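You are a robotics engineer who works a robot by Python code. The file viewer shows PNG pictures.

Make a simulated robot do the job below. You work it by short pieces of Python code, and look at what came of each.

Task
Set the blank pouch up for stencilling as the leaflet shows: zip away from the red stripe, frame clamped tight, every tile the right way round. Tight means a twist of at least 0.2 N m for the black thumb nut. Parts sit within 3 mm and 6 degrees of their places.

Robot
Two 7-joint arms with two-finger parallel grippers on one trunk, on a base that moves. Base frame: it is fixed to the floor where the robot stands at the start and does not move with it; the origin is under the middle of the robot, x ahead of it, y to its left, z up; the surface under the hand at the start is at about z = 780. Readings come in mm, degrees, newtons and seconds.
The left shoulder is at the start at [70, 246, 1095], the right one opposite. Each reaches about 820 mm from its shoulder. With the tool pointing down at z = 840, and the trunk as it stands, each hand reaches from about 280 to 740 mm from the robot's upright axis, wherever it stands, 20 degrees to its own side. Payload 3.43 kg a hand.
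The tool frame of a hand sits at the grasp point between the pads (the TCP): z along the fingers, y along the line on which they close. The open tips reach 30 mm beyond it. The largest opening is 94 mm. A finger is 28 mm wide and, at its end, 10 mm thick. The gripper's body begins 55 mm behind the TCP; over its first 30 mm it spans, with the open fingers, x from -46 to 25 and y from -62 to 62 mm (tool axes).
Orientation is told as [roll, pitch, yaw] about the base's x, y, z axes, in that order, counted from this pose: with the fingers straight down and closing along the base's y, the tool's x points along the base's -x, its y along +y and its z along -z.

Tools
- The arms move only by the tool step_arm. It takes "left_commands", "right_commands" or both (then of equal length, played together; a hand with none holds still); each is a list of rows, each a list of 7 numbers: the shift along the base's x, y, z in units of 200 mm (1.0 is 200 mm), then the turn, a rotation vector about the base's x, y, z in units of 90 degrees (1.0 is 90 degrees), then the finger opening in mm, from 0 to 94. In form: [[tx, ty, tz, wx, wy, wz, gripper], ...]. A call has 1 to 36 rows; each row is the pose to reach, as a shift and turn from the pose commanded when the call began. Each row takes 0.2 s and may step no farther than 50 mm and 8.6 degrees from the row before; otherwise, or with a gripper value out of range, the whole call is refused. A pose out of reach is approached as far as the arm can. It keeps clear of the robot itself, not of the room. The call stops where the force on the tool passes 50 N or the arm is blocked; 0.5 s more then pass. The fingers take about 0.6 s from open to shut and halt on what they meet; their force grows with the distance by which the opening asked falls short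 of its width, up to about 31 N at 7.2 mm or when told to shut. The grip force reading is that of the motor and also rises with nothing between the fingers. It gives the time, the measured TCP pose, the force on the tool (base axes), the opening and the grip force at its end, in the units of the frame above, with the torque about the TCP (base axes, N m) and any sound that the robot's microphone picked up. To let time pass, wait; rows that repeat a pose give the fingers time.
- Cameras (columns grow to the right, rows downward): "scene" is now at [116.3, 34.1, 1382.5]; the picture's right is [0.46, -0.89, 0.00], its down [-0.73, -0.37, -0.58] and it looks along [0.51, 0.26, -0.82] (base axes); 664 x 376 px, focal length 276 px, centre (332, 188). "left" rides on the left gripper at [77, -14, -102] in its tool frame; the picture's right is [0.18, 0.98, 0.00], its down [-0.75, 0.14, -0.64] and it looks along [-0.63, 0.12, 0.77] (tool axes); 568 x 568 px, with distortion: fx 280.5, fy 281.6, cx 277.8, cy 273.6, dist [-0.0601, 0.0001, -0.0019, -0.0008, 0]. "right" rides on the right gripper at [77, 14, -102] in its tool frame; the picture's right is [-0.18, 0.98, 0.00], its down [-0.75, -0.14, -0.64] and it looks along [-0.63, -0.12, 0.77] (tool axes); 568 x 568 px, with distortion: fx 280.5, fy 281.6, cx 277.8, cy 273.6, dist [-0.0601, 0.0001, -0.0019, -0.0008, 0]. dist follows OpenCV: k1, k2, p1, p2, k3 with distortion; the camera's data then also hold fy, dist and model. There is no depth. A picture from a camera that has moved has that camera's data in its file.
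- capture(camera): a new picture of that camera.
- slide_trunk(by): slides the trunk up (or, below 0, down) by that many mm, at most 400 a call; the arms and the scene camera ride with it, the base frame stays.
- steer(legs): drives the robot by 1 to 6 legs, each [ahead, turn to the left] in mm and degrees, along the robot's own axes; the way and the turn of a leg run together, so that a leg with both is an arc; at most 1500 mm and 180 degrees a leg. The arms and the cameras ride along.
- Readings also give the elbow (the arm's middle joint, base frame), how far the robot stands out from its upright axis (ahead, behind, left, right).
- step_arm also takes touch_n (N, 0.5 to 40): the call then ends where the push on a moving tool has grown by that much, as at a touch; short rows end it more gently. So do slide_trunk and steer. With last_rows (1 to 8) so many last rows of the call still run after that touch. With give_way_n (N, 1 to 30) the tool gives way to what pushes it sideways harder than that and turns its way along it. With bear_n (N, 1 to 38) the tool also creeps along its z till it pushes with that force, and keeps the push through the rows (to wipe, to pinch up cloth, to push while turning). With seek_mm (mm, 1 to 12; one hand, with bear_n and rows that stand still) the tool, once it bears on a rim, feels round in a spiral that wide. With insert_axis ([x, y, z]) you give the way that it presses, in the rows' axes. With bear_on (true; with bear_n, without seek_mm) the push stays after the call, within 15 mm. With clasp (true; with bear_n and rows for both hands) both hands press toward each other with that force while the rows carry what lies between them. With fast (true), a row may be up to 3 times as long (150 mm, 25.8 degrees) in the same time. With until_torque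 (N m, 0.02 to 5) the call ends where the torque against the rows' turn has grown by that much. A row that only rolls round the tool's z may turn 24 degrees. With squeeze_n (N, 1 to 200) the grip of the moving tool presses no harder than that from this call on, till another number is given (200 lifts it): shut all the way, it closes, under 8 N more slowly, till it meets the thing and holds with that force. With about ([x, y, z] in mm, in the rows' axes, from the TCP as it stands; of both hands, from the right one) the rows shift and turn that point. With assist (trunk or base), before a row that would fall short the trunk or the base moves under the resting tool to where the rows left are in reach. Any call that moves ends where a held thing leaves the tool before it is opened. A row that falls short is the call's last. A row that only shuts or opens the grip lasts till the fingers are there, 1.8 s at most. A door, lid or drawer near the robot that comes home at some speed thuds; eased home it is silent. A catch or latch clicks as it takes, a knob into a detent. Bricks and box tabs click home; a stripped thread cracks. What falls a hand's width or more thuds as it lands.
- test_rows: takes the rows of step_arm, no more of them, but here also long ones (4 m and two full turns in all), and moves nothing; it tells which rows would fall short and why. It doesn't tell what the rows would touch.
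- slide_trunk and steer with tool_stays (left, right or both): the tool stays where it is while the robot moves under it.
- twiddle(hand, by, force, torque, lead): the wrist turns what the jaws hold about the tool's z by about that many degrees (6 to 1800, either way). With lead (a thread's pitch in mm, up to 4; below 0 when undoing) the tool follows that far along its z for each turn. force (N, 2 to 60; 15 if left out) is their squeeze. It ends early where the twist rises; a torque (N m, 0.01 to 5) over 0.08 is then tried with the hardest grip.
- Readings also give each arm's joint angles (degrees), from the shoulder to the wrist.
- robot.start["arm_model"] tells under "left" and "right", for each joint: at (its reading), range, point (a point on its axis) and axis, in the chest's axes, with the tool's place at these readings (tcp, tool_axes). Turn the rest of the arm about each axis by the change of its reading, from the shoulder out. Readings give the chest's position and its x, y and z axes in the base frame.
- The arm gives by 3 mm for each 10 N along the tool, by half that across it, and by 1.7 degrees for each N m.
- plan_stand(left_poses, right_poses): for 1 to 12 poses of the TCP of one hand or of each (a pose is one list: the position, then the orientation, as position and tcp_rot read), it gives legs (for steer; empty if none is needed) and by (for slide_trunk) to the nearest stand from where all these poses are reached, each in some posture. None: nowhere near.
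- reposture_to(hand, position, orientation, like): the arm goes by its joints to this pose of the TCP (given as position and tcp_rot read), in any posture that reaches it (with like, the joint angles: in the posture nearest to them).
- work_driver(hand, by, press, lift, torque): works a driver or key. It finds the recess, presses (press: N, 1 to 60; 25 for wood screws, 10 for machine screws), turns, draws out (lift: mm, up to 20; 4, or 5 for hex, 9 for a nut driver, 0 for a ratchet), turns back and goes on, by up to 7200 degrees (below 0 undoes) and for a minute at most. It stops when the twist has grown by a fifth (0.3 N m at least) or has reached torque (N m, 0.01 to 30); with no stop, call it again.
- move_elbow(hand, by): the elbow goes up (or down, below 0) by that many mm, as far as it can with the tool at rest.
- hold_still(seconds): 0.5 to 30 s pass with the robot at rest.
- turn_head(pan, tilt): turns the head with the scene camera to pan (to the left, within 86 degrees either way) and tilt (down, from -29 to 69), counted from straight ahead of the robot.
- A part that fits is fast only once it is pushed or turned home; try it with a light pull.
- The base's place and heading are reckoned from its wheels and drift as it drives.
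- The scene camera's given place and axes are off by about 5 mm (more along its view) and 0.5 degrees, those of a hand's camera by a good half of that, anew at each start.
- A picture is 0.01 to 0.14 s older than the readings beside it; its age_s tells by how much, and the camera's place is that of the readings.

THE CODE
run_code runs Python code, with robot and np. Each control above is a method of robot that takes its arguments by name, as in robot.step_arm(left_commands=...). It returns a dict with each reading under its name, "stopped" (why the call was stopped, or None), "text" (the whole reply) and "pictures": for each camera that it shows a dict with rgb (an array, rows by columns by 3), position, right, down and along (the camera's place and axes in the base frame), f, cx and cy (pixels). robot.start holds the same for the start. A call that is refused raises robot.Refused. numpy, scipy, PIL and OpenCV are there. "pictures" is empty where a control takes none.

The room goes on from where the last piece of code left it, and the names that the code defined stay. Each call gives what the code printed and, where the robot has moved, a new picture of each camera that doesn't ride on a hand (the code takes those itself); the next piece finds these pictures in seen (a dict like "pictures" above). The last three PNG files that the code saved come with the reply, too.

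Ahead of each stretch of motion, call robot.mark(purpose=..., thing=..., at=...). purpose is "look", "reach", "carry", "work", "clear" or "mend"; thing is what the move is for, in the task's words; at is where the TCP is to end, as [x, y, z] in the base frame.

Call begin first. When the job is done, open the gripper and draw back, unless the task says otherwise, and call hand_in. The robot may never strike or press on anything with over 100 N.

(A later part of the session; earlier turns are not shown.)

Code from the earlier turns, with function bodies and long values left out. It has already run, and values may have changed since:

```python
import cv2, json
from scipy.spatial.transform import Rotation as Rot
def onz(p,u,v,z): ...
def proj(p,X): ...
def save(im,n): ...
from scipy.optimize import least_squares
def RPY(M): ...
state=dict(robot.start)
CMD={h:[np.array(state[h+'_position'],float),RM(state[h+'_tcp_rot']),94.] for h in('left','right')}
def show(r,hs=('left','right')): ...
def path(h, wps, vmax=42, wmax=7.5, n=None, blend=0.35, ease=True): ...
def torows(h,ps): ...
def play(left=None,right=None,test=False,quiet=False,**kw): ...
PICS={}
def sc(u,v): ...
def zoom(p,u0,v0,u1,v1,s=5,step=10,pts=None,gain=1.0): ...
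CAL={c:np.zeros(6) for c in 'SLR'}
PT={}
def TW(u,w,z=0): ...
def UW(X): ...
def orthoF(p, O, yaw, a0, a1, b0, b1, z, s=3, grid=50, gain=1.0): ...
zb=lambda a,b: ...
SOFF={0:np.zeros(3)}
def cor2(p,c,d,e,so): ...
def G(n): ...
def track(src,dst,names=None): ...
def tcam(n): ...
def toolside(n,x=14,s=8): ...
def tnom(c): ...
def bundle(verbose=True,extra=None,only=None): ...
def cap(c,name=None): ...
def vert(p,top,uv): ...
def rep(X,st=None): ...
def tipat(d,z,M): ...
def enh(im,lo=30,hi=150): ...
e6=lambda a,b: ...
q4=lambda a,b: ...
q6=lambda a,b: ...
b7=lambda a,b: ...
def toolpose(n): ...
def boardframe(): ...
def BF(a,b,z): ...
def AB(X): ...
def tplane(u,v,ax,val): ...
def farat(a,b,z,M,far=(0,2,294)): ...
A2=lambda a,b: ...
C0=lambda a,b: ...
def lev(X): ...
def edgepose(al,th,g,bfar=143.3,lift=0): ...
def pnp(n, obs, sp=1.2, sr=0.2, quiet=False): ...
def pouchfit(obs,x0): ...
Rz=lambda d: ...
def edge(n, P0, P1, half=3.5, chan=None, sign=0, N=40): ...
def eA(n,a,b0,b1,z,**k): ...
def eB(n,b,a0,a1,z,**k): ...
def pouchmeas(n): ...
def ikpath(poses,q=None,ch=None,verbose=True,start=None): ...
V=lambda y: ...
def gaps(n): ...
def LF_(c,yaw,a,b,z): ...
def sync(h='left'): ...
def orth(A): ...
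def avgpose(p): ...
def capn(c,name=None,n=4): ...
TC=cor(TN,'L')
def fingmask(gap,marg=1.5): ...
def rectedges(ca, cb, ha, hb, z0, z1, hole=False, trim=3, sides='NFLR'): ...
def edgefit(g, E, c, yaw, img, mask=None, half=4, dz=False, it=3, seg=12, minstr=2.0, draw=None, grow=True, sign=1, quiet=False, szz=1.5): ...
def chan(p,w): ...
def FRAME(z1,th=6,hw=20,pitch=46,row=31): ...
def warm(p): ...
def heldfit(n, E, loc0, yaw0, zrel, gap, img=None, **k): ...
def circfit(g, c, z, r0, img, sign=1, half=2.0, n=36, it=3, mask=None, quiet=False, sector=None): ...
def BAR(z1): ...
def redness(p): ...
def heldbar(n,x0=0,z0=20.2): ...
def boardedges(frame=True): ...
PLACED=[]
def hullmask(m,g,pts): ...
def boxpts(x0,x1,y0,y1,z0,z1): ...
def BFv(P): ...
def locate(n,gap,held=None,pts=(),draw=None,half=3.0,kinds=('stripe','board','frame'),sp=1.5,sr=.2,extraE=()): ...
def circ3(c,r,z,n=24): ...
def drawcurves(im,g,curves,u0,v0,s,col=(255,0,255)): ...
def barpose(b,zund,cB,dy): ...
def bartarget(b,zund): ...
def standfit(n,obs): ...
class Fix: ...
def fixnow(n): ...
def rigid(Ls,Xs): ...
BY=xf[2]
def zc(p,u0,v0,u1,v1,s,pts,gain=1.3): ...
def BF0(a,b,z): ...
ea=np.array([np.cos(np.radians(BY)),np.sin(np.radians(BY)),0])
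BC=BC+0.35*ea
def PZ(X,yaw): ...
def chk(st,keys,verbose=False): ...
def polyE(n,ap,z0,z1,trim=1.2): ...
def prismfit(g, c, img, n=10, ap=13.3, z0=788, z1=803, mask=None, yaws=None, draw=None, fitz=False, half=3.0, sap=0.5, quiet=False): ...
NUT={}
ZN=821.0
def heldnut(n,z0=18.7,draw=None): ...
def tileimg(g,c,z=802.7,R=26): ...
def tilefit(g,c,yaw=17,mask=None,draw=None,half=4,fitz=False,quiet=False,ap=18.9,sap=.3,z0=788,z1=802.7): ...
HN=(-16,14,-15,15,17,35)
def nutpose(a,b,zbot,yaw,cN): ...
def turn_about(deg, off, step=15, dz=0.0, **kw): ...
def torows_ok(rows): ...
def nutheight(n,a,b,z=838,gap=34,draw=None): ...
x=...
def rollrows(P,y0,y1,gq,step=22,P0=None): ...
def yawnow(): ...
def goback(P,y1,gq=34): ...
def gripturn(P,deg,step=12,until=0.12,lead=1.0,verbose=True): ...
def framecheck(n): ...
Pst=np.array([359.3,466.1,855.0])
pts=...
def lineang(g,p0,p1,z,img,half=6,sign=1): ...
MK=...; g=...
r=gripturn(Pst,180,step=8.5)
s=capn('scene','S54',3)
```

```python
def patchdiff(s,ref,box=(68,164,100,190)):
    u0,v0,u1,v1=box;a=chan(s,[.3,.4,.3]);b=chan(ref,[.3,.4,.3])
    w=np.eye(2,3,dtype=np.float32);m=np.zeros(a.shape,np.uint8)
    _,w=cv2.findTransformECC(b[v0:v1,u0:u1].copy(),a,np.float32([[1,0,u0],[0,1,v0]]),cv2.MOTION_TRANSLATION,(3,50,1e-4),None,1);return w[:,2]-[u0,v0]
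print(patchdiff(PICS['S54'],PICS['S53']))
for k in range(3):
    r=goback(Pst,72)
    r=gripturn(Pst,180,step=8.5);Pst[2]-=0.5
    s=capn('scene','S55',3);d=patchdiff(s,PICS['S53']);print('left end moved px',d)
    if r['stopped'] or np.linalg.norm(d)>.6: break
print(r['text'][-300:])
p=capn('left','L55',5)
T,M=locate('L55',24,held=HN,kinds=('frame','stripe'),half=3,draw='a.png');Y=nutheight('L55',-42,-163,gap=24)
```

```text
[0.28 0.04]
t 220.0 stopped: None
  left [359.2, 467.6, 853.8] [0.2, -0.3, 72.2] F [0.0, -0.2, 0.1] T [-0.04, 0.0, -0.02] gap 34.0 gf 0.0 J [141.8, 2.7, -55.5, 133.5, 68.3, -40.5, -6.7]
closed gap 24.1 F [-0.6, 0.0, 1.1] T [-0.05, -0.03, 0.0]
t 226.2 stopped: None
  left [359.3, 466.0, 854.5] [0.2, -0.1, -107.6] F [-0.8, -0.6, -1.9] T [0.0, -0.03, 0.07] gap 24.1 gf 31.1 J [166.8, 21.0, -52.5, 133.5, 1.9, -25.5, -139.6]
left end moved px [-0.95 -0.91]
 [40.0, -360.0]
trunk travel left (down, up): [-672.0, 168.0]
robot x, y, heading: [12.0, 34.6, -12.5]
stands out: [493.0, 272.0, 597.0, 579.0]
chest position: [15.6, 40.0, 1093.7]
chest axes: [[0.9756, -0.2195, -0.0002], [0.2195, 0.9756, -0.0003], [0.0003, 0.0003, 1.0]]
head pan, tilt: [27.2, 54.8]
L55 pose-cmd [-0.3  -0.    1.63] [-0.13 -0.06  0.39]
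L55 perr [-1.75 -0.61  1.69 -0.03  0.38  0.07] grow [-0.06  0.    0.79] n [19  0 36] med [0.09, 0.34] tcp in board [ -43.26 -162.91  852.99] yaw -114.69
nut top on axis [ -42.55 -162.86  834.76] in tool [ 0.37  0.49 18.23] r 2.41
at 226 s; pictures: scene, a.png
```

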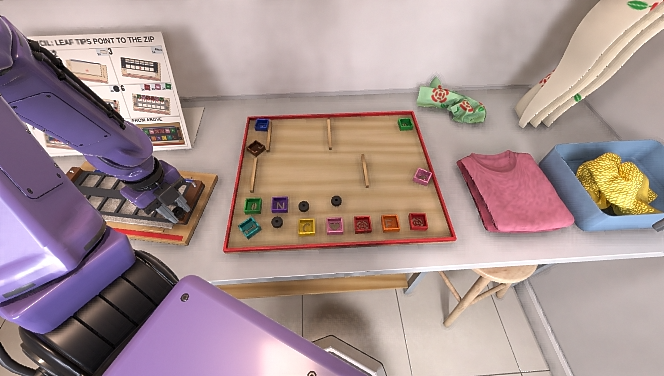

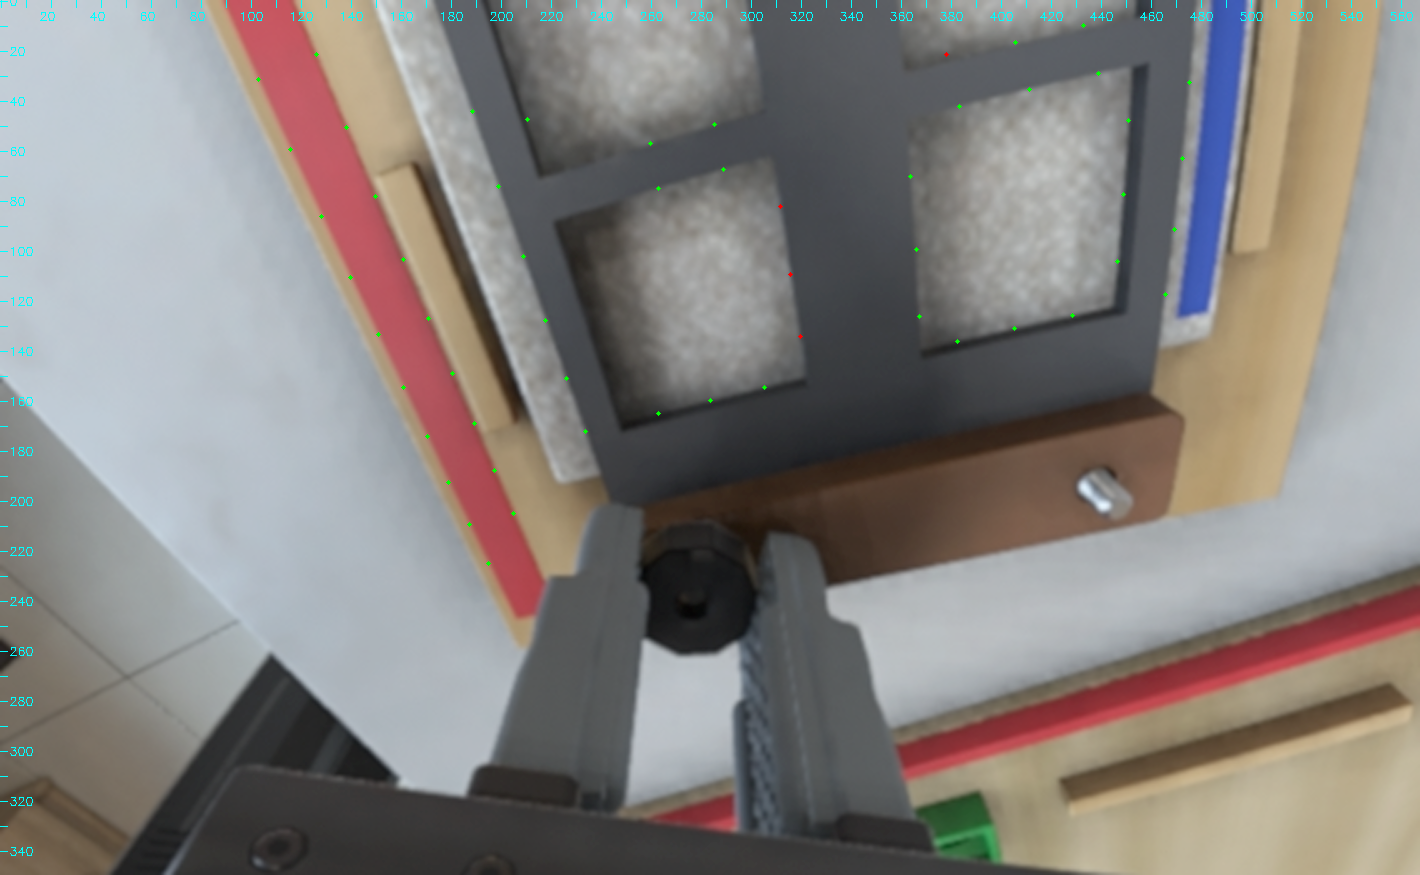

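```python
P0,M0,_=CMD['left']
rows=[(P0,Rot.from_euler('z',80*k/4,degrees=True).as_matrix()@M0,0) for k in range(1,5)]
r=play(left=rows)
s=capn('scene','S56',3);print('left end px',patchdiff(s,PICS['S53']))
NUTZ={'NR':1514-80}
# next nut
g=G('L44');x=prismfit(g,PT['n1'],chan(g,[1,0,0]),ap=12.55,z0=792.3,mask=fingmask(26.3),half=5);NUT['n1']=x
print(NUT, SOFF[3])
```

```text
t 227.5 stopped: None
  left [360.0, 466.0, 854.7] [0.1, -0.4, -27.7] F [1.1, -0.6, -2.7] T [0.0, -0.04, -0.03] gap 24.1 gf 31.2 J [155.4, 12.5, -53.0, 133.7, 39.0, -28.7, -90.1]
Traceback (most recent call last):
  File "code119", line 4, in <module>
    s=capn('scene','S56',3);print('left end px',patchdiff(s,PICS['S53']))
                                                ~~~~~~~~~^^^^^^^^^^^^^^^
  File "code118", line 4, in patchdiff
    _,w=cv2.findTransformECC(b[v0:v1,u0:u1].copy(),a,np.float32([[1,0,u0],[0,1,v0]]),cv2.MOTION_TRANSLATION,(3,50,1e-4),None,1);return w[:,2]-[u0,v0]
        ~~~~~~~~~~~~~~~~~~~~^^^^^^^^^^^^^^^^^^^^^^^^^^^^^^^^^^^^^^^^^^^^^^^^^^^^^^^^^^^^^^^^^^^^^^^^^^^^^^^^^^^^^^^^^^^^^^^^^^^
cv2.error: OpenCV(4.12.0) /io/opencv/modules/video/src/ecc.cpp:589: error: (-7:Iterations do not converge) The algorithm stopped before its convergence. The correlation is going to be minimized. Images may be uncorrelated or non-overlapped in function 'findTransformECC'
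at 227 s; pictures: scene
```

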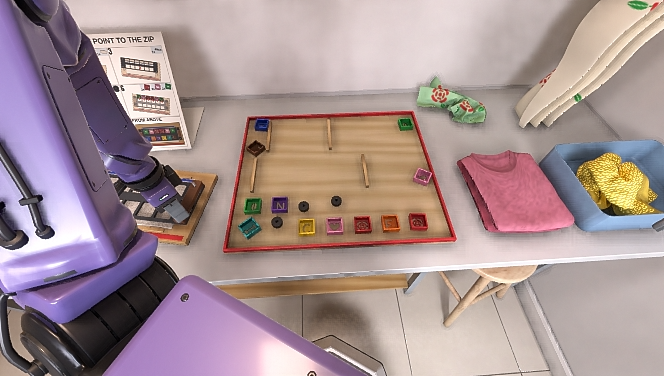

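```python
NUTZ={'NR':1434}
g=G('L44');NUT['n1']=prismfit(g,PT['n1'],chan(g,[1,0,0]),ap=12.55,z0=792.3,mask=fingmask(26.3),half=5);NUT['n1'][:2]+=[2.8,-.4]
NUT['n3']=np.array([497.3,124.8,17.7]);NUT['n2']=np.array([462.3,198.2,1.8]);print(NUT['n1'])
def release(gq=38,up=34,thing='black thumb nut'):
    P0,M0,_=CMD['left'];robot.mark(purpose='clear',thing=thing,at=(P0+[0,0,up]).tolist())
    return play(left=[(P0,M0,gq),(P0+[0,0,up*.3],M0,gq+2),(P0+[0,0,up*.8],M0,gq+4),(P0+[0,0,up],M0,gq+4)],quiet=True)
def nutyaw(fl,near=0): 
    y=(fl-90)%36;return y+36*np.round((near-y)/36)
def go(wps,thing,purpose,at=None,zmin=None,**kw):
    rows=path('left',wps,**{k:kw.pop(k) for k in('vmax','wmax') if k in kw})
    if zmin is not None: assert min(q[0][2] for q in rows)>=zmin,min(q[0][2] for q in rows)
    t=robot.test_rows(left_commands=torows('left',rows if len(rows)<=36 else [rows[int(i)] for i in np.linspace(0,len(rows)-1,36)]))['text']
    assert 'every row' in t,t
    robot.mark(purpose=purpose,thing=thing,at=np.array(rows[-1][0] if at is None else at,float).tolist())
    return play(left=rows,**kw)
r=release()
X=np.r_[NUT['n3'][:2],ZN];yaw=nutyaw(NUT['n3'][2],-10);print(yaw)
H=rep(X+[0,0,30])
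r=go([(rep(TW(510,230,892)),V(-20),44),(rep(TW(520,60,885)),V(-6),44),(H+[1,2,9],V(yaw),44),(H,V(yaw),44)],'black thumb nut','reach',at=rep(X),zmin=850,vmax=44)
p=capn('left','L57',5);g=G('L57')
x=prismfit(g,X,chan(g,[1,0,0]),ap=12.55,z0=792.3,mask=fingmask(44),draw='b.png',half=4)
```

```text
prism [404.76 246.86  32.98  12.55  -0.     0.29] n 89 med px 0.08
[407.56 246.46  32.98  12.55  -0.     0.29]
-0.29999999999999716
t 232.4 stopped: None
  left [496.0, 125.9, 853.9] [-0.1, -0.1, -0.2] F [0.1, -0.5, 0.4] T [-0.03, 0.01, 0.01] gap 43.5 gf 0.0 J [146.8, -13.3, 2.6, 114.9, 28.0, -37.2, 15.8]
L57 pose-cmd [-0.98  0.87  3.26] [-0.08 -0.06  0.1 ]
prism [497.   124.8   16.93  12.65  -0.     0.35] n 94 med px 0.15
at 232 s; pictures: scene, b.png
```

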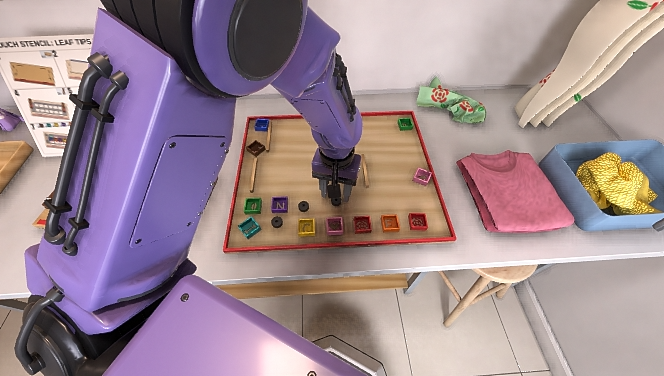

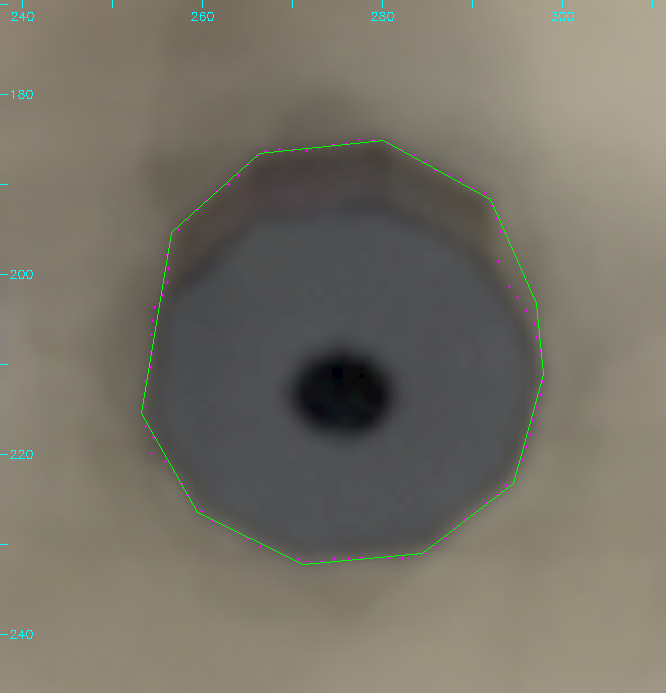

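```python
def picknut(n,x,yaw,name):
    fx=fixnow(n);fx.dp[2]=(fx.dp[2]-1.3)/2
    P1,M1=fx(np.r_[x[:2],821.0],V(yaw));d=P1-CMD['left'][0];print(d);assert -38<d[2]<-24 and np.linalg.norm(d[:2])<7
    r=play(left=path('left',[(P1+[0,0,15],M1,38),(P1,M1,34)],vmax=14),touch_n=6);assert not r['stopped']
    r=play(left=[(P1,M1,0)]);assert 22<r['left_finger_gap']<28
    p=capn('left',name,4);T,M=toolpose(name);zt=T[2]-803.25
    c=heldnut(name,zt);return c,T[2]-788+0.25
cN,NB=picknut('L57',x,nutyaw(x[2]),'L58');print(cN,NB)
```

```text
[  0.68  -0.88 -32.28]
t 234.4 stopped: None
  left [498.3, 123.8, 820.5] [0.0, 0.0, -0.9] F [0.3, -0.1, -0.1] T [-0.01, -0.02, 0.03] gap 34.3 gf 0.0 J [140.9, -13.1, 2.4, 113.0, 27.0, -32.5, 13.7]
t 235.0 stopped: None
  left [498.3, 123.7, 820.3] [0.0, 0.0, -0.9] F [0.8, 1.0, 0.0] T [0.04, -0.03, -0.02] gap 24.4 gf 31.4 J [140.8, -13.1, 2.4, 113.0, 27.0, -32.5, 13.7]
L58 pose-cmd [0.28 0.07 2.26] [-0.12 -0.02  0.27]
hole in tool [ 0.56  0.31 17.73] r 3.26
[ 0.56  0.31 17.73] 33.23305599868331
at 235 s; pictures: scene
```

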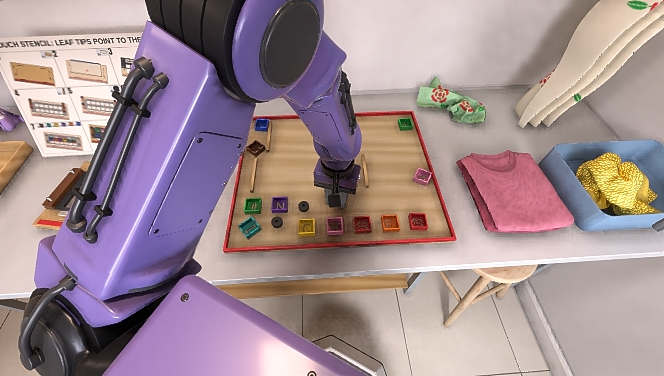

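```python
P0,M0,_=CMD['left']
robot.mark(purpose='carry',thing='black thumb nut',at=rep(BF(42,163,857)).tolist())
r=play(left=path('left',[(P0+[0,0,30],M0,0)],vmax=22),quiet=True)
PLACED.append((-57,-27,-178,-148,820,838))
Pn,Mn=nutpose(42,163,847,108,cN);Pn=rep(Pn)
r=go([(rep(TW(525,40,888)),V(5),0),(rep(TW(550,250,900)),V(35),0),(rep(TW(590,520,897)),V(85),0),(Pn+[0,-8,8],V(106),0),(Pn,Mn,0)],'black thumb nut','carry',at=rep(BF(42,163,857)),zmin=850,vmax=46,wmax=8)
p=capn('left','L59',5);gap=state['left_finger_gap']
T,M=locate('L59',gap,held=HN,kinds=('frame','stripe'),half=4.5,draw='a.png',sp=2.5)
print(AB(T+M@[cN[0],cN[1],NB]))
g=G('L59');pts=[proj(g,BF(a+3*np.cos(t),163+3*np.sin(t),z)) for a in(-42,42) for z in(820.4,829.8) for t in np.linspace(0,6.28,20,endpoint=False)]
def studzoom(g,b,pts,s=16):
    o=[]
    for a in(-42,42):
        u,v=proj(g,BF(a,b,825)).astype(int);o.append(zc(g,u-18,v-18,u+18,v+18,s,pts))
    return np.hstack(o)
save(studzoom(g,163,pts),'b.png')
```

```text
t 240.1 stopped: None
  left [400.5, 801.0, 880.5] [0.0, -0.3, 108.1] F [0.1, 0.1, -0.7] T [-0.02, -0.02, 0.01] gap 24.4 gf 31.1 J [137.8, 60.1, -62.2, 46.3, 41.2, -79.7, 60.1]
L59 pose-cmd [-0.68  0.94  1.34] [0.21 0.03 0.04]
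L59 perr [ 2.21 -0.33  2.36  0.08  0.35 -0.01] grow [-0.09  0.    0.66] n [20  0 55] med [0.12, 0.3] tcp in board [ 38.47 164.61 879.43] yaw 101.0
[ 38.14 164.02 846.2 ]
at 240 s; pictures: scene, a.png, b.png
```

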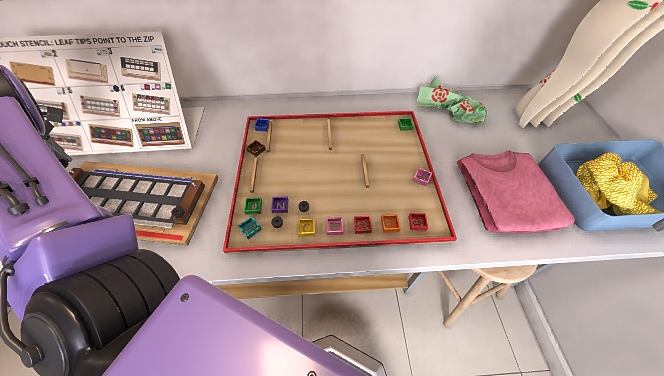

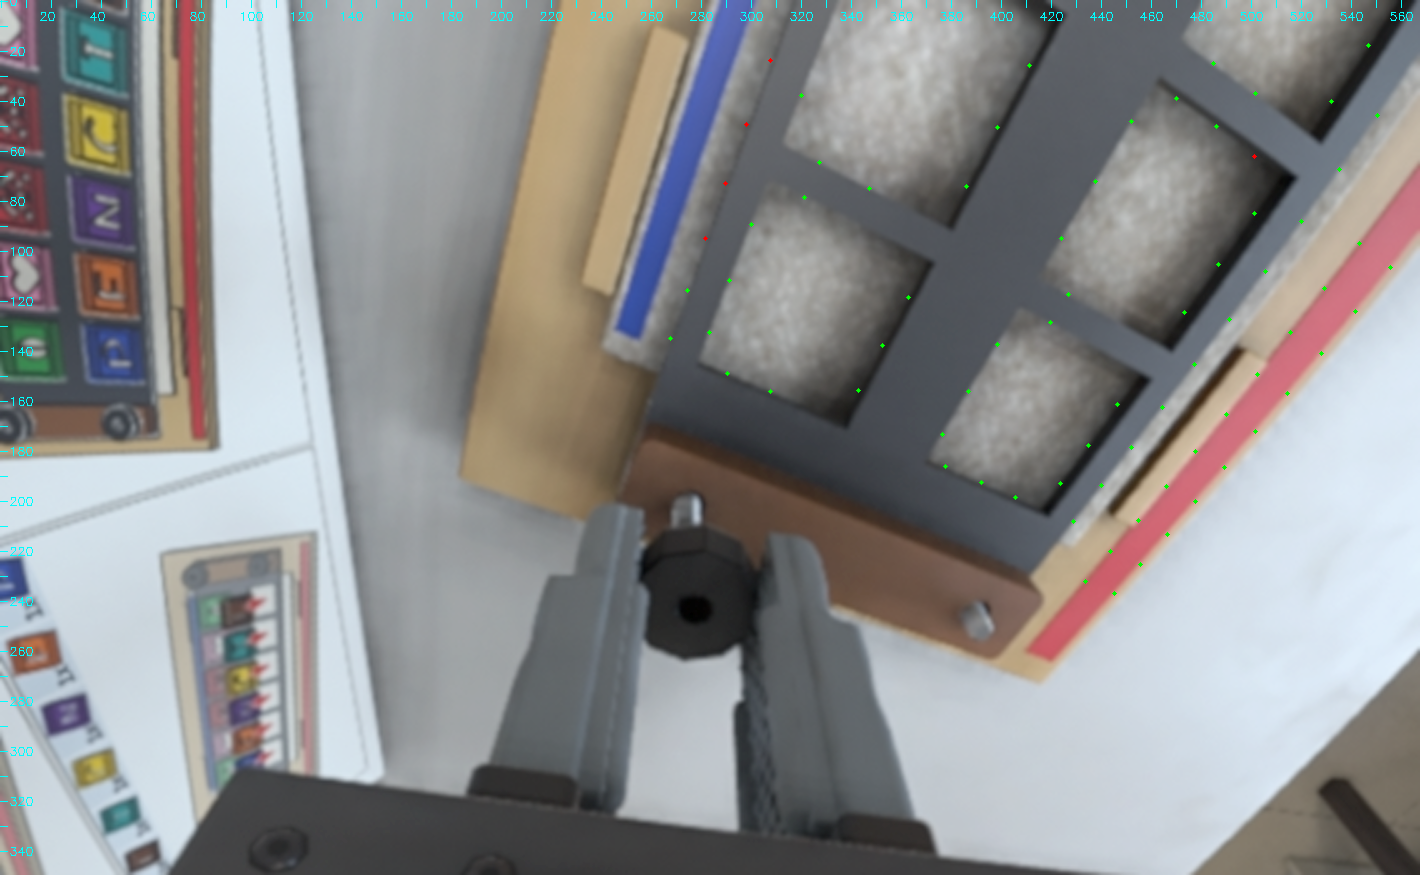

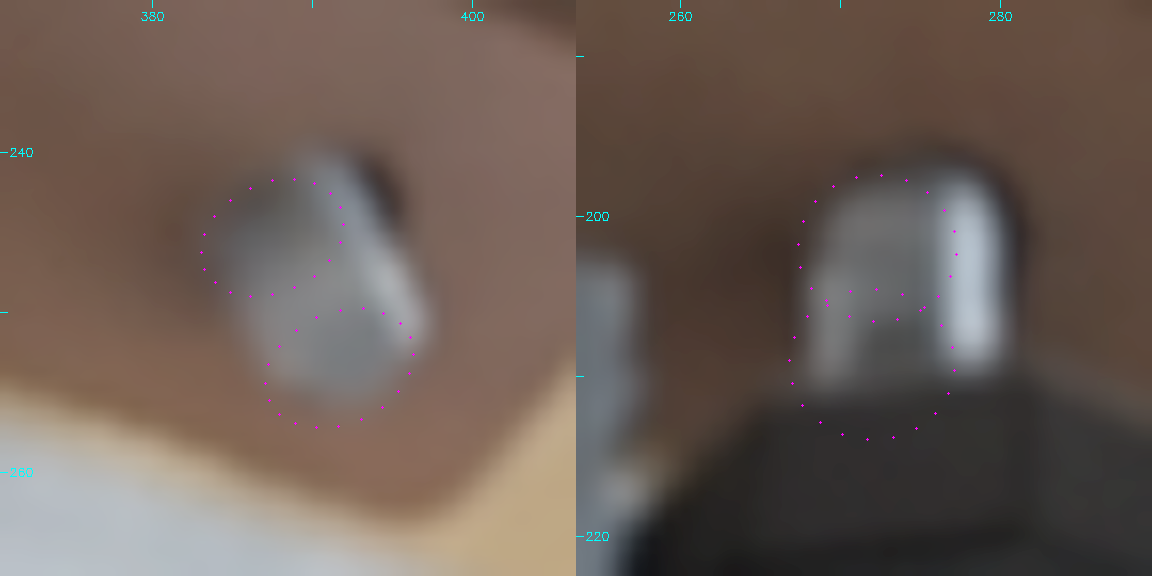

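```python
T,M=locate('L59',gap,held=HN,kinds=('board','stripe'),half=4.5,draw='a.png',sp=2.5)
print(AB(T+M@[cN[0],cN[1],NB]))
g=G('L59');pts=[proj(g,BF(a+3.2*np.cos(t),163+3.2*np.sin(t),z)) for a in(-42,42) for z in(820.4,829.8) for t in np.linspace(0,6.28,20,endpoint=False)]
save(studzoom(g,163,pts),'b.png')
E=[e for e in FRAME(808.4)]
m=fingmask(gap).astype(np.uint8);hullmask(m,TC,boxpts(*HN))
for bx in PLACED: hullmask(m,g,BFv(boxpts(*bx)))
x=edgefit(g,E,BC[:2],BY,chan(g,[0,1,0]),mask=m>0,dz=True,minstr=6,szz=3);print(AB(np.r_[x[:2],0]),x[2]-BY, 'frame centre offset at left end', AB(np.r_[x[:2],0])[0]-np.radians(x[2]-BY)*130)
```

```text
L59 perr [ 2.24  0.16  1.6   0.04  0.2  -0.05] grow [-0.07 -0.53  0.5 ] n [20 20  0] med [0.13, 0.12] tcp in board [ 38.77 164.66 880.37] yaw 100.93
[ 38.51 164.13 847.14]
fit [380.07 632.49   7.37   0.98   0.46] n 56 med|res| 0.13 out 3
[-0.21  0.52  0.  ] 0.13803523468957302 frame centre offset at left end -0.5205954520897246
at 240 s; pictures: a.png, b.png
```

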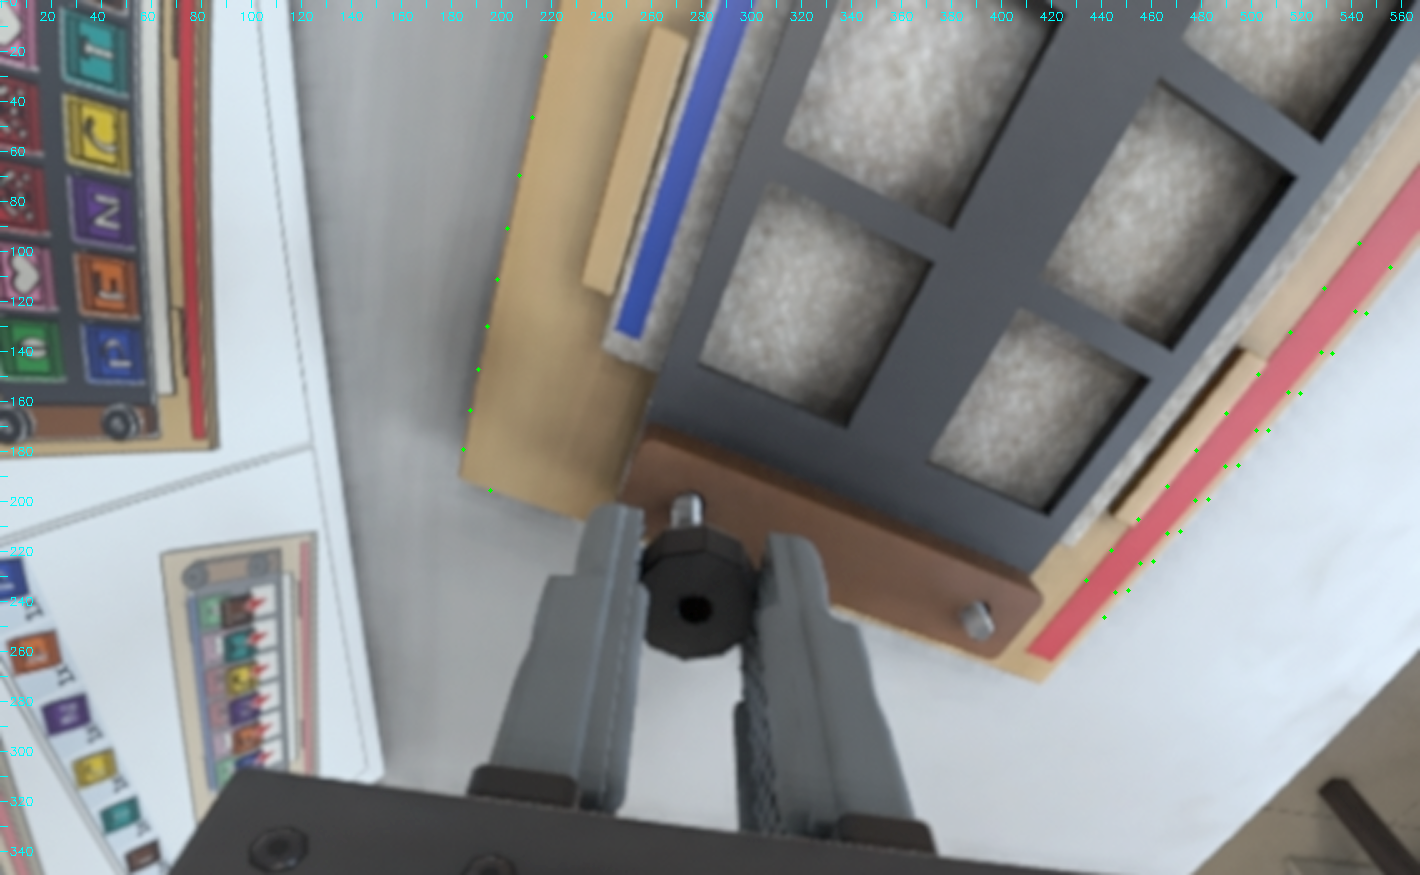

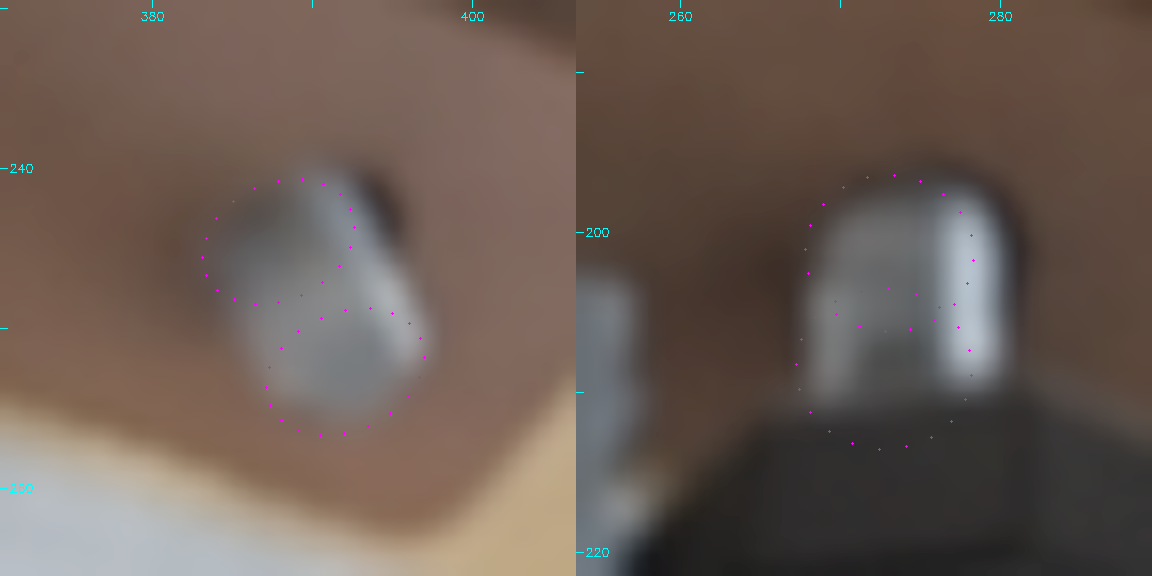

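```python
ST=(41.5,162.8);KS=('board','stripe')
fx=fixnow('L59');print(fx.dp)
P1,M1=fx(*nutpose(*ST,832.5,108,cN));print(P1-CMD['left'][0])
assert -18<(P1-CMD['left'][0])[2]<-10
r=play(left=path('left',[(P1+[0,0,5],M1,0),(P1,M1,0)],vmax=7),touch_n=4)
p=capn('left','L60',5)
T,M=locate('L60',gap,held=HN,kinds=KS,half=4.5,sp=2.5)
print(AB(T+M@[cN[0],cN[1],NB]),RPY(M));heldnut('L60',17.7)
```

```text
[ 3.35  0.01 -0.14]
[  3.07  -0.88 -14.64]
t 241.3 stopped: None
  left [404.2, 800.1, 868.1] [-0.1, -0.3, 108.1] F [0.2, 0.4, 0.5] T [0.02, 0.01, 0.02] gap 24.4 gf 31.1 J [135.4, 60.9, -59.5, 45.9, 40.4, -78.2, 60.1]
L60 pose-cmd [0.43 0.21 2.9 ] [0.38 0.11 0.14]
L60 perr [ 1.34  0.14  1.16  0.01  0.2  -0.08] grow [-0.12 -0.56  0.5 ] n [17 19  0] med [0.23, 0.11] tcp in board [ 43.63 162.63 867.66] yaw 100.9
[ 43.41 162.14 834.42] [  0.01  -0.21 108.13]
hole in tool [ 0.88  0.61 17.7 ] r 3.38
at 241 s; pictures: scene
```

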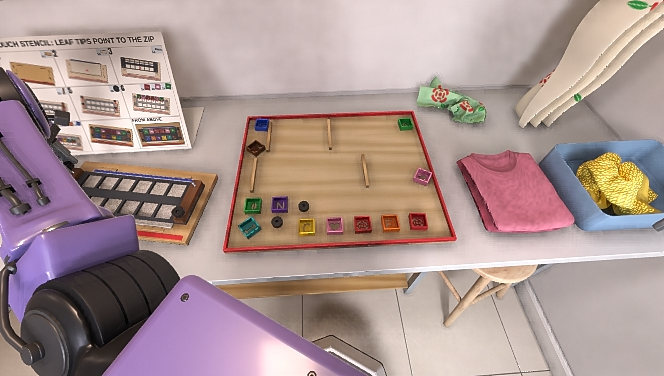

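```python
cN=np.array([0.7,0.4,17.7])
fx=fixnow('L60')
P1,M1=fx(*nutpose(*ST,831.7,108,cN));print(P1-CMD['left'][0])
r=play(left=[(P1,M1,0)],touch_n=3.5)
p=capn('left','L61',5)
T,M=locate('L61',gap,held=HN,kinds=KS,half=4.5,sp=2.5)
print(AB(T+M@[cN[0],cN[1],NB]),RPY(M))
```

```text
[-1.98  0.69 -2.72]
t 242.2 stopped: None
  left [403.3, 799.6, 865.3] [0.0, 0.3, 108.0] F [-0.2, -0.5, 0.8] T [0.03, 0.02, 0.01] gap 24.4 gf 31.0 J [135.2, 61.9, -59.0, 44.9, 40.5, -78.9, 60.3]
L61 pose-cmd [0.46 0.13 2.67] [0.04 0.08 0.27]
L61 perr [ 1.45  0.28  1.43 -0.    0.2  -0.1 ] grow [-0.12 -0.6   0.5 ] n [17 19  0] med [0.27, 0.11] tcp in board [ 41.56 163.72 864.6 ] yaw 100.91
[ 41.3  162.77 831.37] [  0.07   0.32 108.14]
at 242 s; pictures: scene
```

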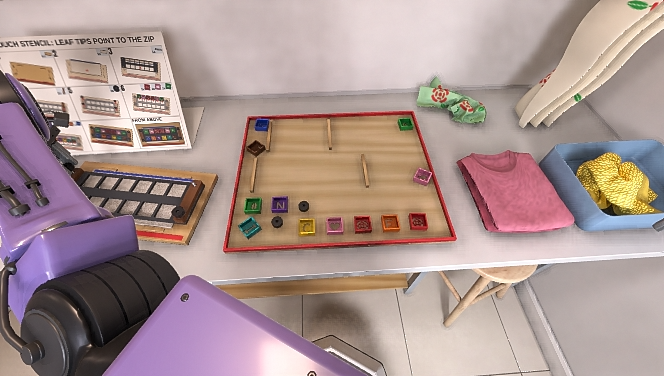

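```python
P1,M1,_=CMD['left'];P1=P1+0.15*ea
rows=[(P1-[0,0,1.5*k],M1,0) for k in range(1,8)]
r=play(left=rows,touch_n=3.5,quiet=True);show(r,['left'])
p=capn('left','L62',5)
T,M=locate('L62',gap,held=HN,kinds=KS,half=4.5,sp=2.5,draw='a.png')
print(AB(T+M@[cN[0],cN[1],NB]),RPY(M));heldnut('L62',17.7)
```

```text
time_s: 244.1
left_position: [402.8, 800.4, 856.9]
left_tcp_rot: [0.0, 0.2, 107.9]
left_force: [-0.9, -2.1, -2.3]
left_torque: [0.06, -0.03, -0.01]
left_finger_gap: 24.4
left_grip_force: 31.2
left_joint angles: [134.0, 62.6, -57.7, 44.6, 40.1, -78.0, 60.0]
left_elbow: [283.4, 506.9, 1158.3]
right_position: [373.2, -379.9, 1070.1]
right_tcp_rot: [-0.2, 0.1, -53.1]
right_force: [-0.2, -0.5, -0.8]
right_torque: [-0.03, 0.02, 0.0]
right_finger_gap: 93.9
right_grip_force: 0.0
right_joint angles: [138.7, 68.6, 61.9, 108.1, 65.7, 127.9, -147.8]
right_elbow: [68.3, -492.9, 1182.4]
left joints allow a turn about the tool's z of: [240.0, -120.0]
trunk travel left (down, up): [-672.0, 168.0]
robot x, y, heading: [12.0, 34.6, -12.5]
stands out: [493.0, 272.0, 885.0, 579.0]
chest position: [15.5, 40.0, 1093.3]
chest axes: [[0.9756, -0.2196, -0.0001], [0.2196, 0.9756, -0.0002], [0.0002, 0.0002, 1.0]]
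head pan, tilt: [27.2, 54.8]
stopped in row 7 (left hand): the force on the tool changed by as much as was asked; the commanded pose now lies on the row's line, as far along as the tool got
t 244.1 stopped: stopped in row 7 (left hand): the force on the tool changed by as much as was asked; the commanded pose now lies on the row's line, as far along as the tool got
  left [402.8, 800.4, 856.9] [0.0, 0.2, 107.9] F [-0.9, -2.1, -2.3] T [0.06, -0.03, -0.01] gap 24.4 gf 31.2 J [134.0, 62.6, -57.7, 44.6, 40.1, -78.0, 60.0]
L62 pose-cmd [-0.08  0.42  0.67] [-0.   -0.08  0.07]
L62 perr [ 1.36 -0.56  1.36 -0.01  0.19 -0.1 ] grow [-0.18 -0.63  0.5 ] n [15 18  0] med [0.31, 0.12] tcp in board [ 41.74 163.8  856.16] yaw 100.9
[ 41.5  162.89 822.93] [  0.01   0.24 108.12]
hole in tool [ 1.    0.55 17.7 ] r 3.42
at 244 s; pictures: scene, a.png
```

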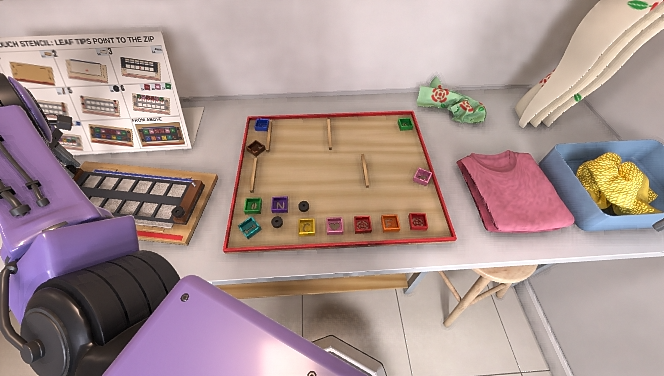

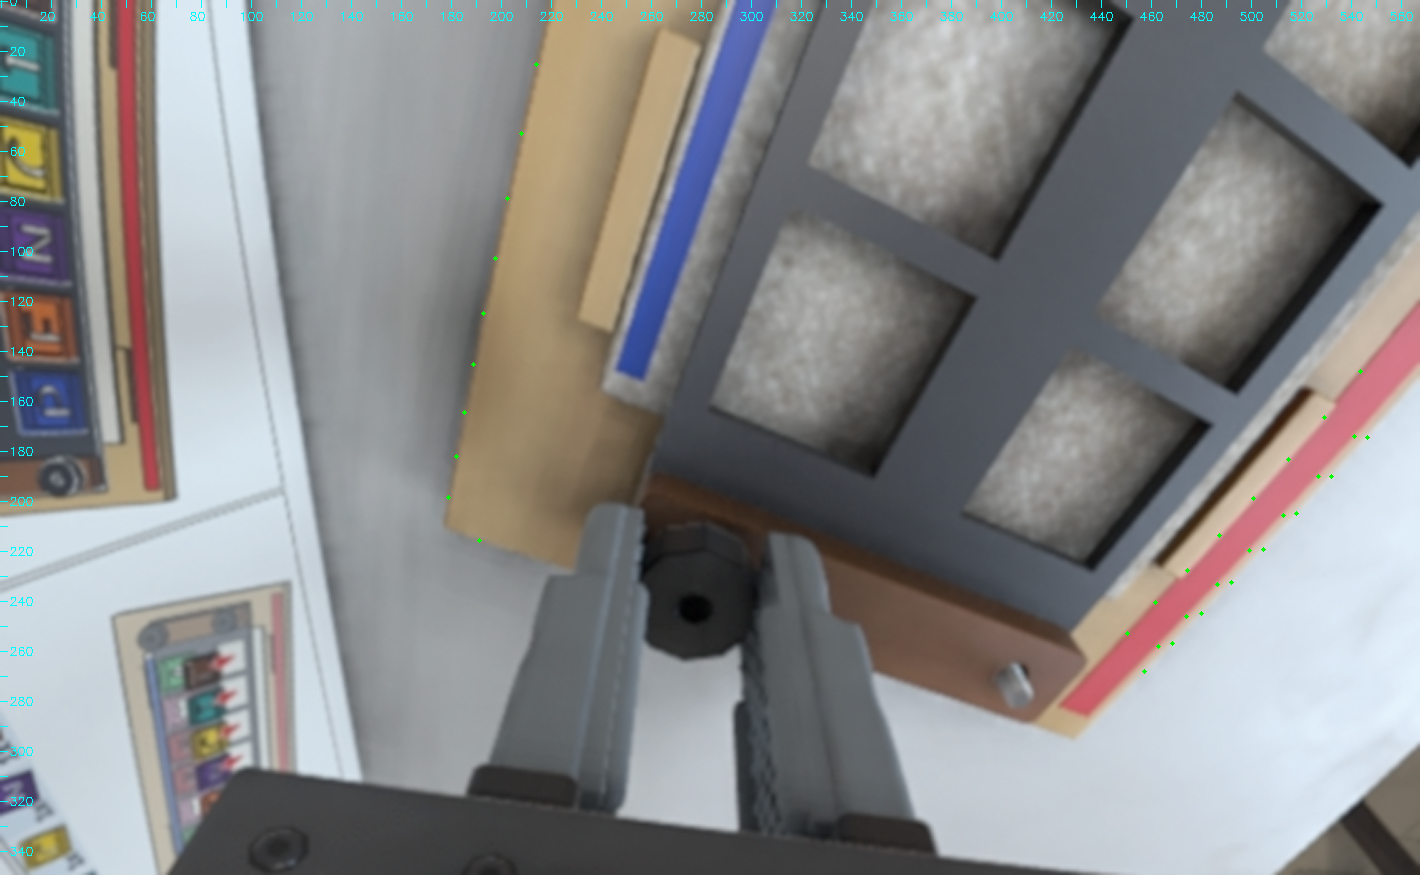

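```python
g=G('L62');print('leaflet foot',[UW(onz(g,*uv,783)).round() for uv in((90,30),(140,300))])
def rundown(off,y0,n_more,span=252,last=None,until=0.15):
    robot.mark(purpose='work',thing='black thumb nut',at=CMD['left'][0].tolist())
    Pa=np.array(state['left_position']);Ma=CMD['left'][1].copy();tot=0;first=round(yawnow())+108
    r=turn_about(first,off,step=18,bear_n=3,until_torque=until);assert not r['stopped'],r['text']
    tot+=first;Pb=np.array(r['left_position']);Mb=CMD['left'][1]
    Pst=((Pa+Ma@off)+(Pb+Mb@off))/2;Pst[2]=Pb[2]+0.6;print('stud axis',Pst)
    return Pst,tot
def strokes(Pst,spans,step=21,until=0.15,yend=-108):
    tot=0
    for sp in spans:
        r=goback(Pst,yend+36*int(np.ceil(sp/36)))
        y0=yawnow();r=gripturn(Pst,sp,step=step,until=until)
        d=(y0-r['left_tcp_rot'][2])%360;tot+=d;Pst[2]-=d/360
        if r['stopped']: break
    return tot,r
Pst,tot=rundown(np.array([0.7,0.2,0]),108,0);NUTZ['FL']=tot
t_,r=strokes(Pst,[252]);NUTZ['FL']+=t_;print(NUTZ)
p=capn('left','L63',5)
T,M=locate('L63',24,held=HN,kinds=KS,half=4.5,sp=2.5,draw='a.png');Y=nutheight('L63',*ST,gap=24)
```

```text
leaflet foot [array([725., 580., 783.]), array([717., 766., 783.])]
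t 247.1 stopped: None
  left [404.0, 798.6, 857.1] [-0.2, 0.4, -108.3] F [2.1, 1.9, 3.7] T [-0.05, 0.03, -0.01] gap 24.4 gf 31.0 J [166.8, 71.1, -53.4, 45.8, -2.1, -77.6, -141.5]
stud axis [403.62 799.44 857.7 ]
t 251.0 stopped: None
  left [403.1, 799.0, 854.5] [0.0, 0.3, 144.1] F [0.8, 0.3, -0.1] T [0.0, -0.02, 0.02] gap 34.2 gf 0.2 J [126.0, 60.0, -60.8, 45.4, 52.5, -79.3, 92.6]
closed gap 25.4 F [1.4, 1.1, 1.2] T [0.01, -0.03, -0.04]
t 254.8 stopped: None
  left [403.0, 799.8, 853.7] [-0.1, -0.1, -108.0] F [1.6, 2.6, 0.3] T [0.02, -0.02, 0.05] gap 25.4 gf 31.0 J [154.0, 68.5, -52.9, 45.0, 11.6, -76.6, -146.6]
{'NR': 1434, 'FL': np.float64(468.0)}
L63 pose-cmd [-0.68  1.33 -2.99] [-0.1   0.13 -0.01]
L63 perr [-1.71  0.44  1.42 -0.07  0.15 -0.35] grow [ 0.02 -0.23  0.5 ] n [ 3 14  0] med [0.23, 0.14] tcp in board [ 42.04 162.95 853.33] yaw -114.92
nut top on axis [ 41.98 162.66 837.95] in tool [-0.23  0.11 15.38] r 3.46
at 255 s; pictures: scene, a.png
```

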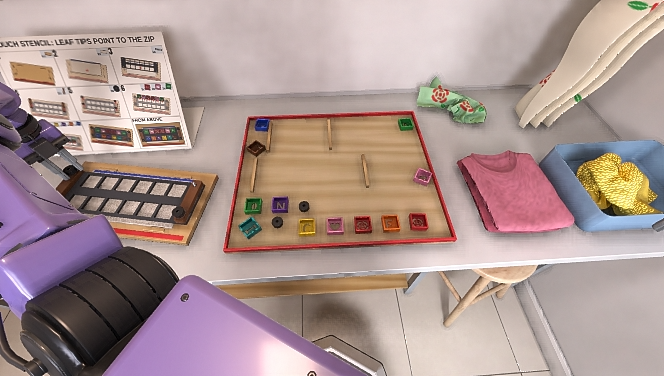

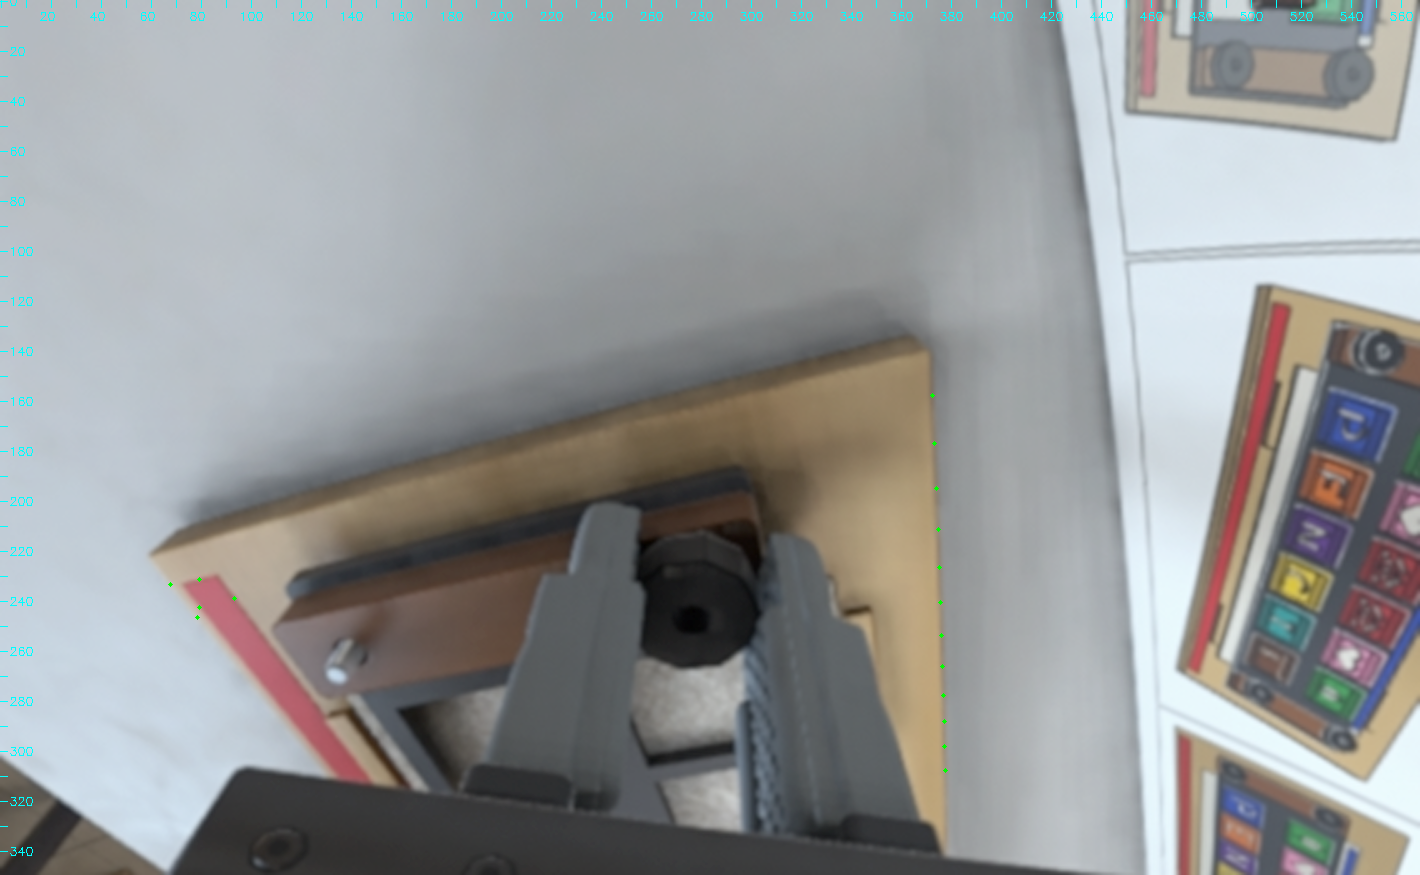

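```python
def strokes(Pst,spans,step=21,until=0.15,yend=-108,follow=0.0):
    tot=0
    for sp in spans:
        r=goback(Pst,yend+36*int(np.ceil(sp/36)))
        y0=yawnow();r=gripturn(Pst,sp,step=step,until=until)
        d=(y0-r['left_tcp_rot'][2])%360;d=d-360 if d>350 else d;tot+=d;Pst[2]-=follow*d/360
        if r['stopped']: break
    return tot,r
Pst=np.array([403.9,799.0,CMD['left'][0][2]+0.3])
t_,r=strokes(Pst,[252,252,252]);NUTZ['FL']+=t_;print(NUTZ)
if not r['stopped']:
    t_,r=strokes(Pst,[216],step=10,until=0.12);NUTZ['FL']+=t_;print(NUTZ)
p=capn('left','L64',5)
T,M=locate('L64',24,held=HN,kinds=KS,half=4.5,sp=2.5,draw='a.png');Y=nutheight('L64',*ST,gap=24)
```

```text
t 258.3 stopped: None
  left [403.5, 799.1, 855.9] [0.2, -0.2, 144.3] F [-0.5, 0.3, -0.1] T [0.04, 0.01, 0.01] gap 33.7 gf 0.1 J [123.1, 59.4, -61.3, 45.2, 55.9, -80.0, 92.2]
closed gap 25.3 F [-0.7, 0.7, -0.3] T [-0.03, -0.01, 0.04]
t 261.8 stopped: None
  left [402.2, 800.0, 855.2] [0.2, 0.0, -108.0] F [-2.5, 0.9, 0.5] T [0.02, 0.0, 0.04] gap 25.3 gf 31.1 J [153.6, 68.5, -52.9, 45.0, 12.1, -76.4, -146.9]
t 265.2 stopped: None
  left [403.8, 798.8, 855.7] [0.1, -0.4, 144.2] F [-0.3, -0.1, 0.1] T [-0.03, -0.04, 0.02] gap 34.3 gf 0.0 J [122.6, 58.9, -62.1, 45.3, 57.3, -80.4, 92.0]
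closed gap 24.6 F [1.2, 0.2, 2.1] T [0.01, -0.07, 0.02]
t 269.2 stopped: None
  left [402.5, 799.8, 855.3] [0.3, -0.1, -107.9] F [-0.5, 3.3, 0.3] T [-0.08, -0.13, 0.03] gap 24.3 gf 30.8 J [155.2, 68.3, -53.6, 45.1, 11.6, -76.8, -146.5]
t 272.7 stopped: None
  left [402.8, 799.6, 854.8] [0.2, -0.3, 144.1] F [0.2, -0.2, 0.4] T [0.02, 0.03, -0.03] gap 34.3 gf 0.1 J [123.2, 59.4, -61.1, 45.0, 55.5, -80.0, 92.3]
closed gap 25.8 F [-0.2, 0.6, 1.6] T [0.03, -0.02, 0.0]
t 276.3 stopped: None
  left [402.6, 800.1, 854.8] [0.0, -0.1, -107.9] F [-1.3, 3.5, -0.4] T [0.01, 0.0, 0.02] gap 25.8 gf 30.8 J [153.7, 68.4, -53.0, 45.0, 12.1, -76.4, -146.6]
{'NR': 1434, 'FL': np.float64(1223.8)}
t 279.4 stopped: None
  left [403.0, 799.3, 854.8] [0.2, -0.3, 108.4] F [-0.4, 0.1, 0.0] T [0.02, -0.01, -0.01] gap 34.0 gf 0.0 J [126.4, 59.7, -60.8, 45.9, 51.4, -78.8, 57.1]
closed gap 25.7 F [-1.2, 0.0, -0.7] T [-0.03, -0.11, 0.01]
t 285.9 stopped: stopped in row 21 (left hand): the torque grew by the amount asked; the commanded pose is now the measured one
  left [403.5, 799.9, 854.5] [0.0, -0.2, -90.7] F [0.2, 2.3, 0.2] T [0.02, 0.04, -0.13] gap 25.6 gf 31.0 J [150.5, 67.2, -53.7, 45.1, 16.7, -76.5, -131.2]
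{'NR': 1434, 'FL': np.float64(1422.5)}
L64 pose-cmd [-0.94  0.43 -2.66] [-0.2  -0.   -0.05]
L64 perr [-1.56 -1.39  0.11 -0.04 -0.18  0.08] grow [-0.06 -0.53  0.5 ] n [10 15  0] med [0.1, 0.11] tcp in board [ 41.61 163.46 853.73] yaw -98.19
nut top on axis [ 41.9  162.81 834.86] in tool [-0.52  0.41 18.87] r 2.65
at 286 s; pictures: scene, a.png
```

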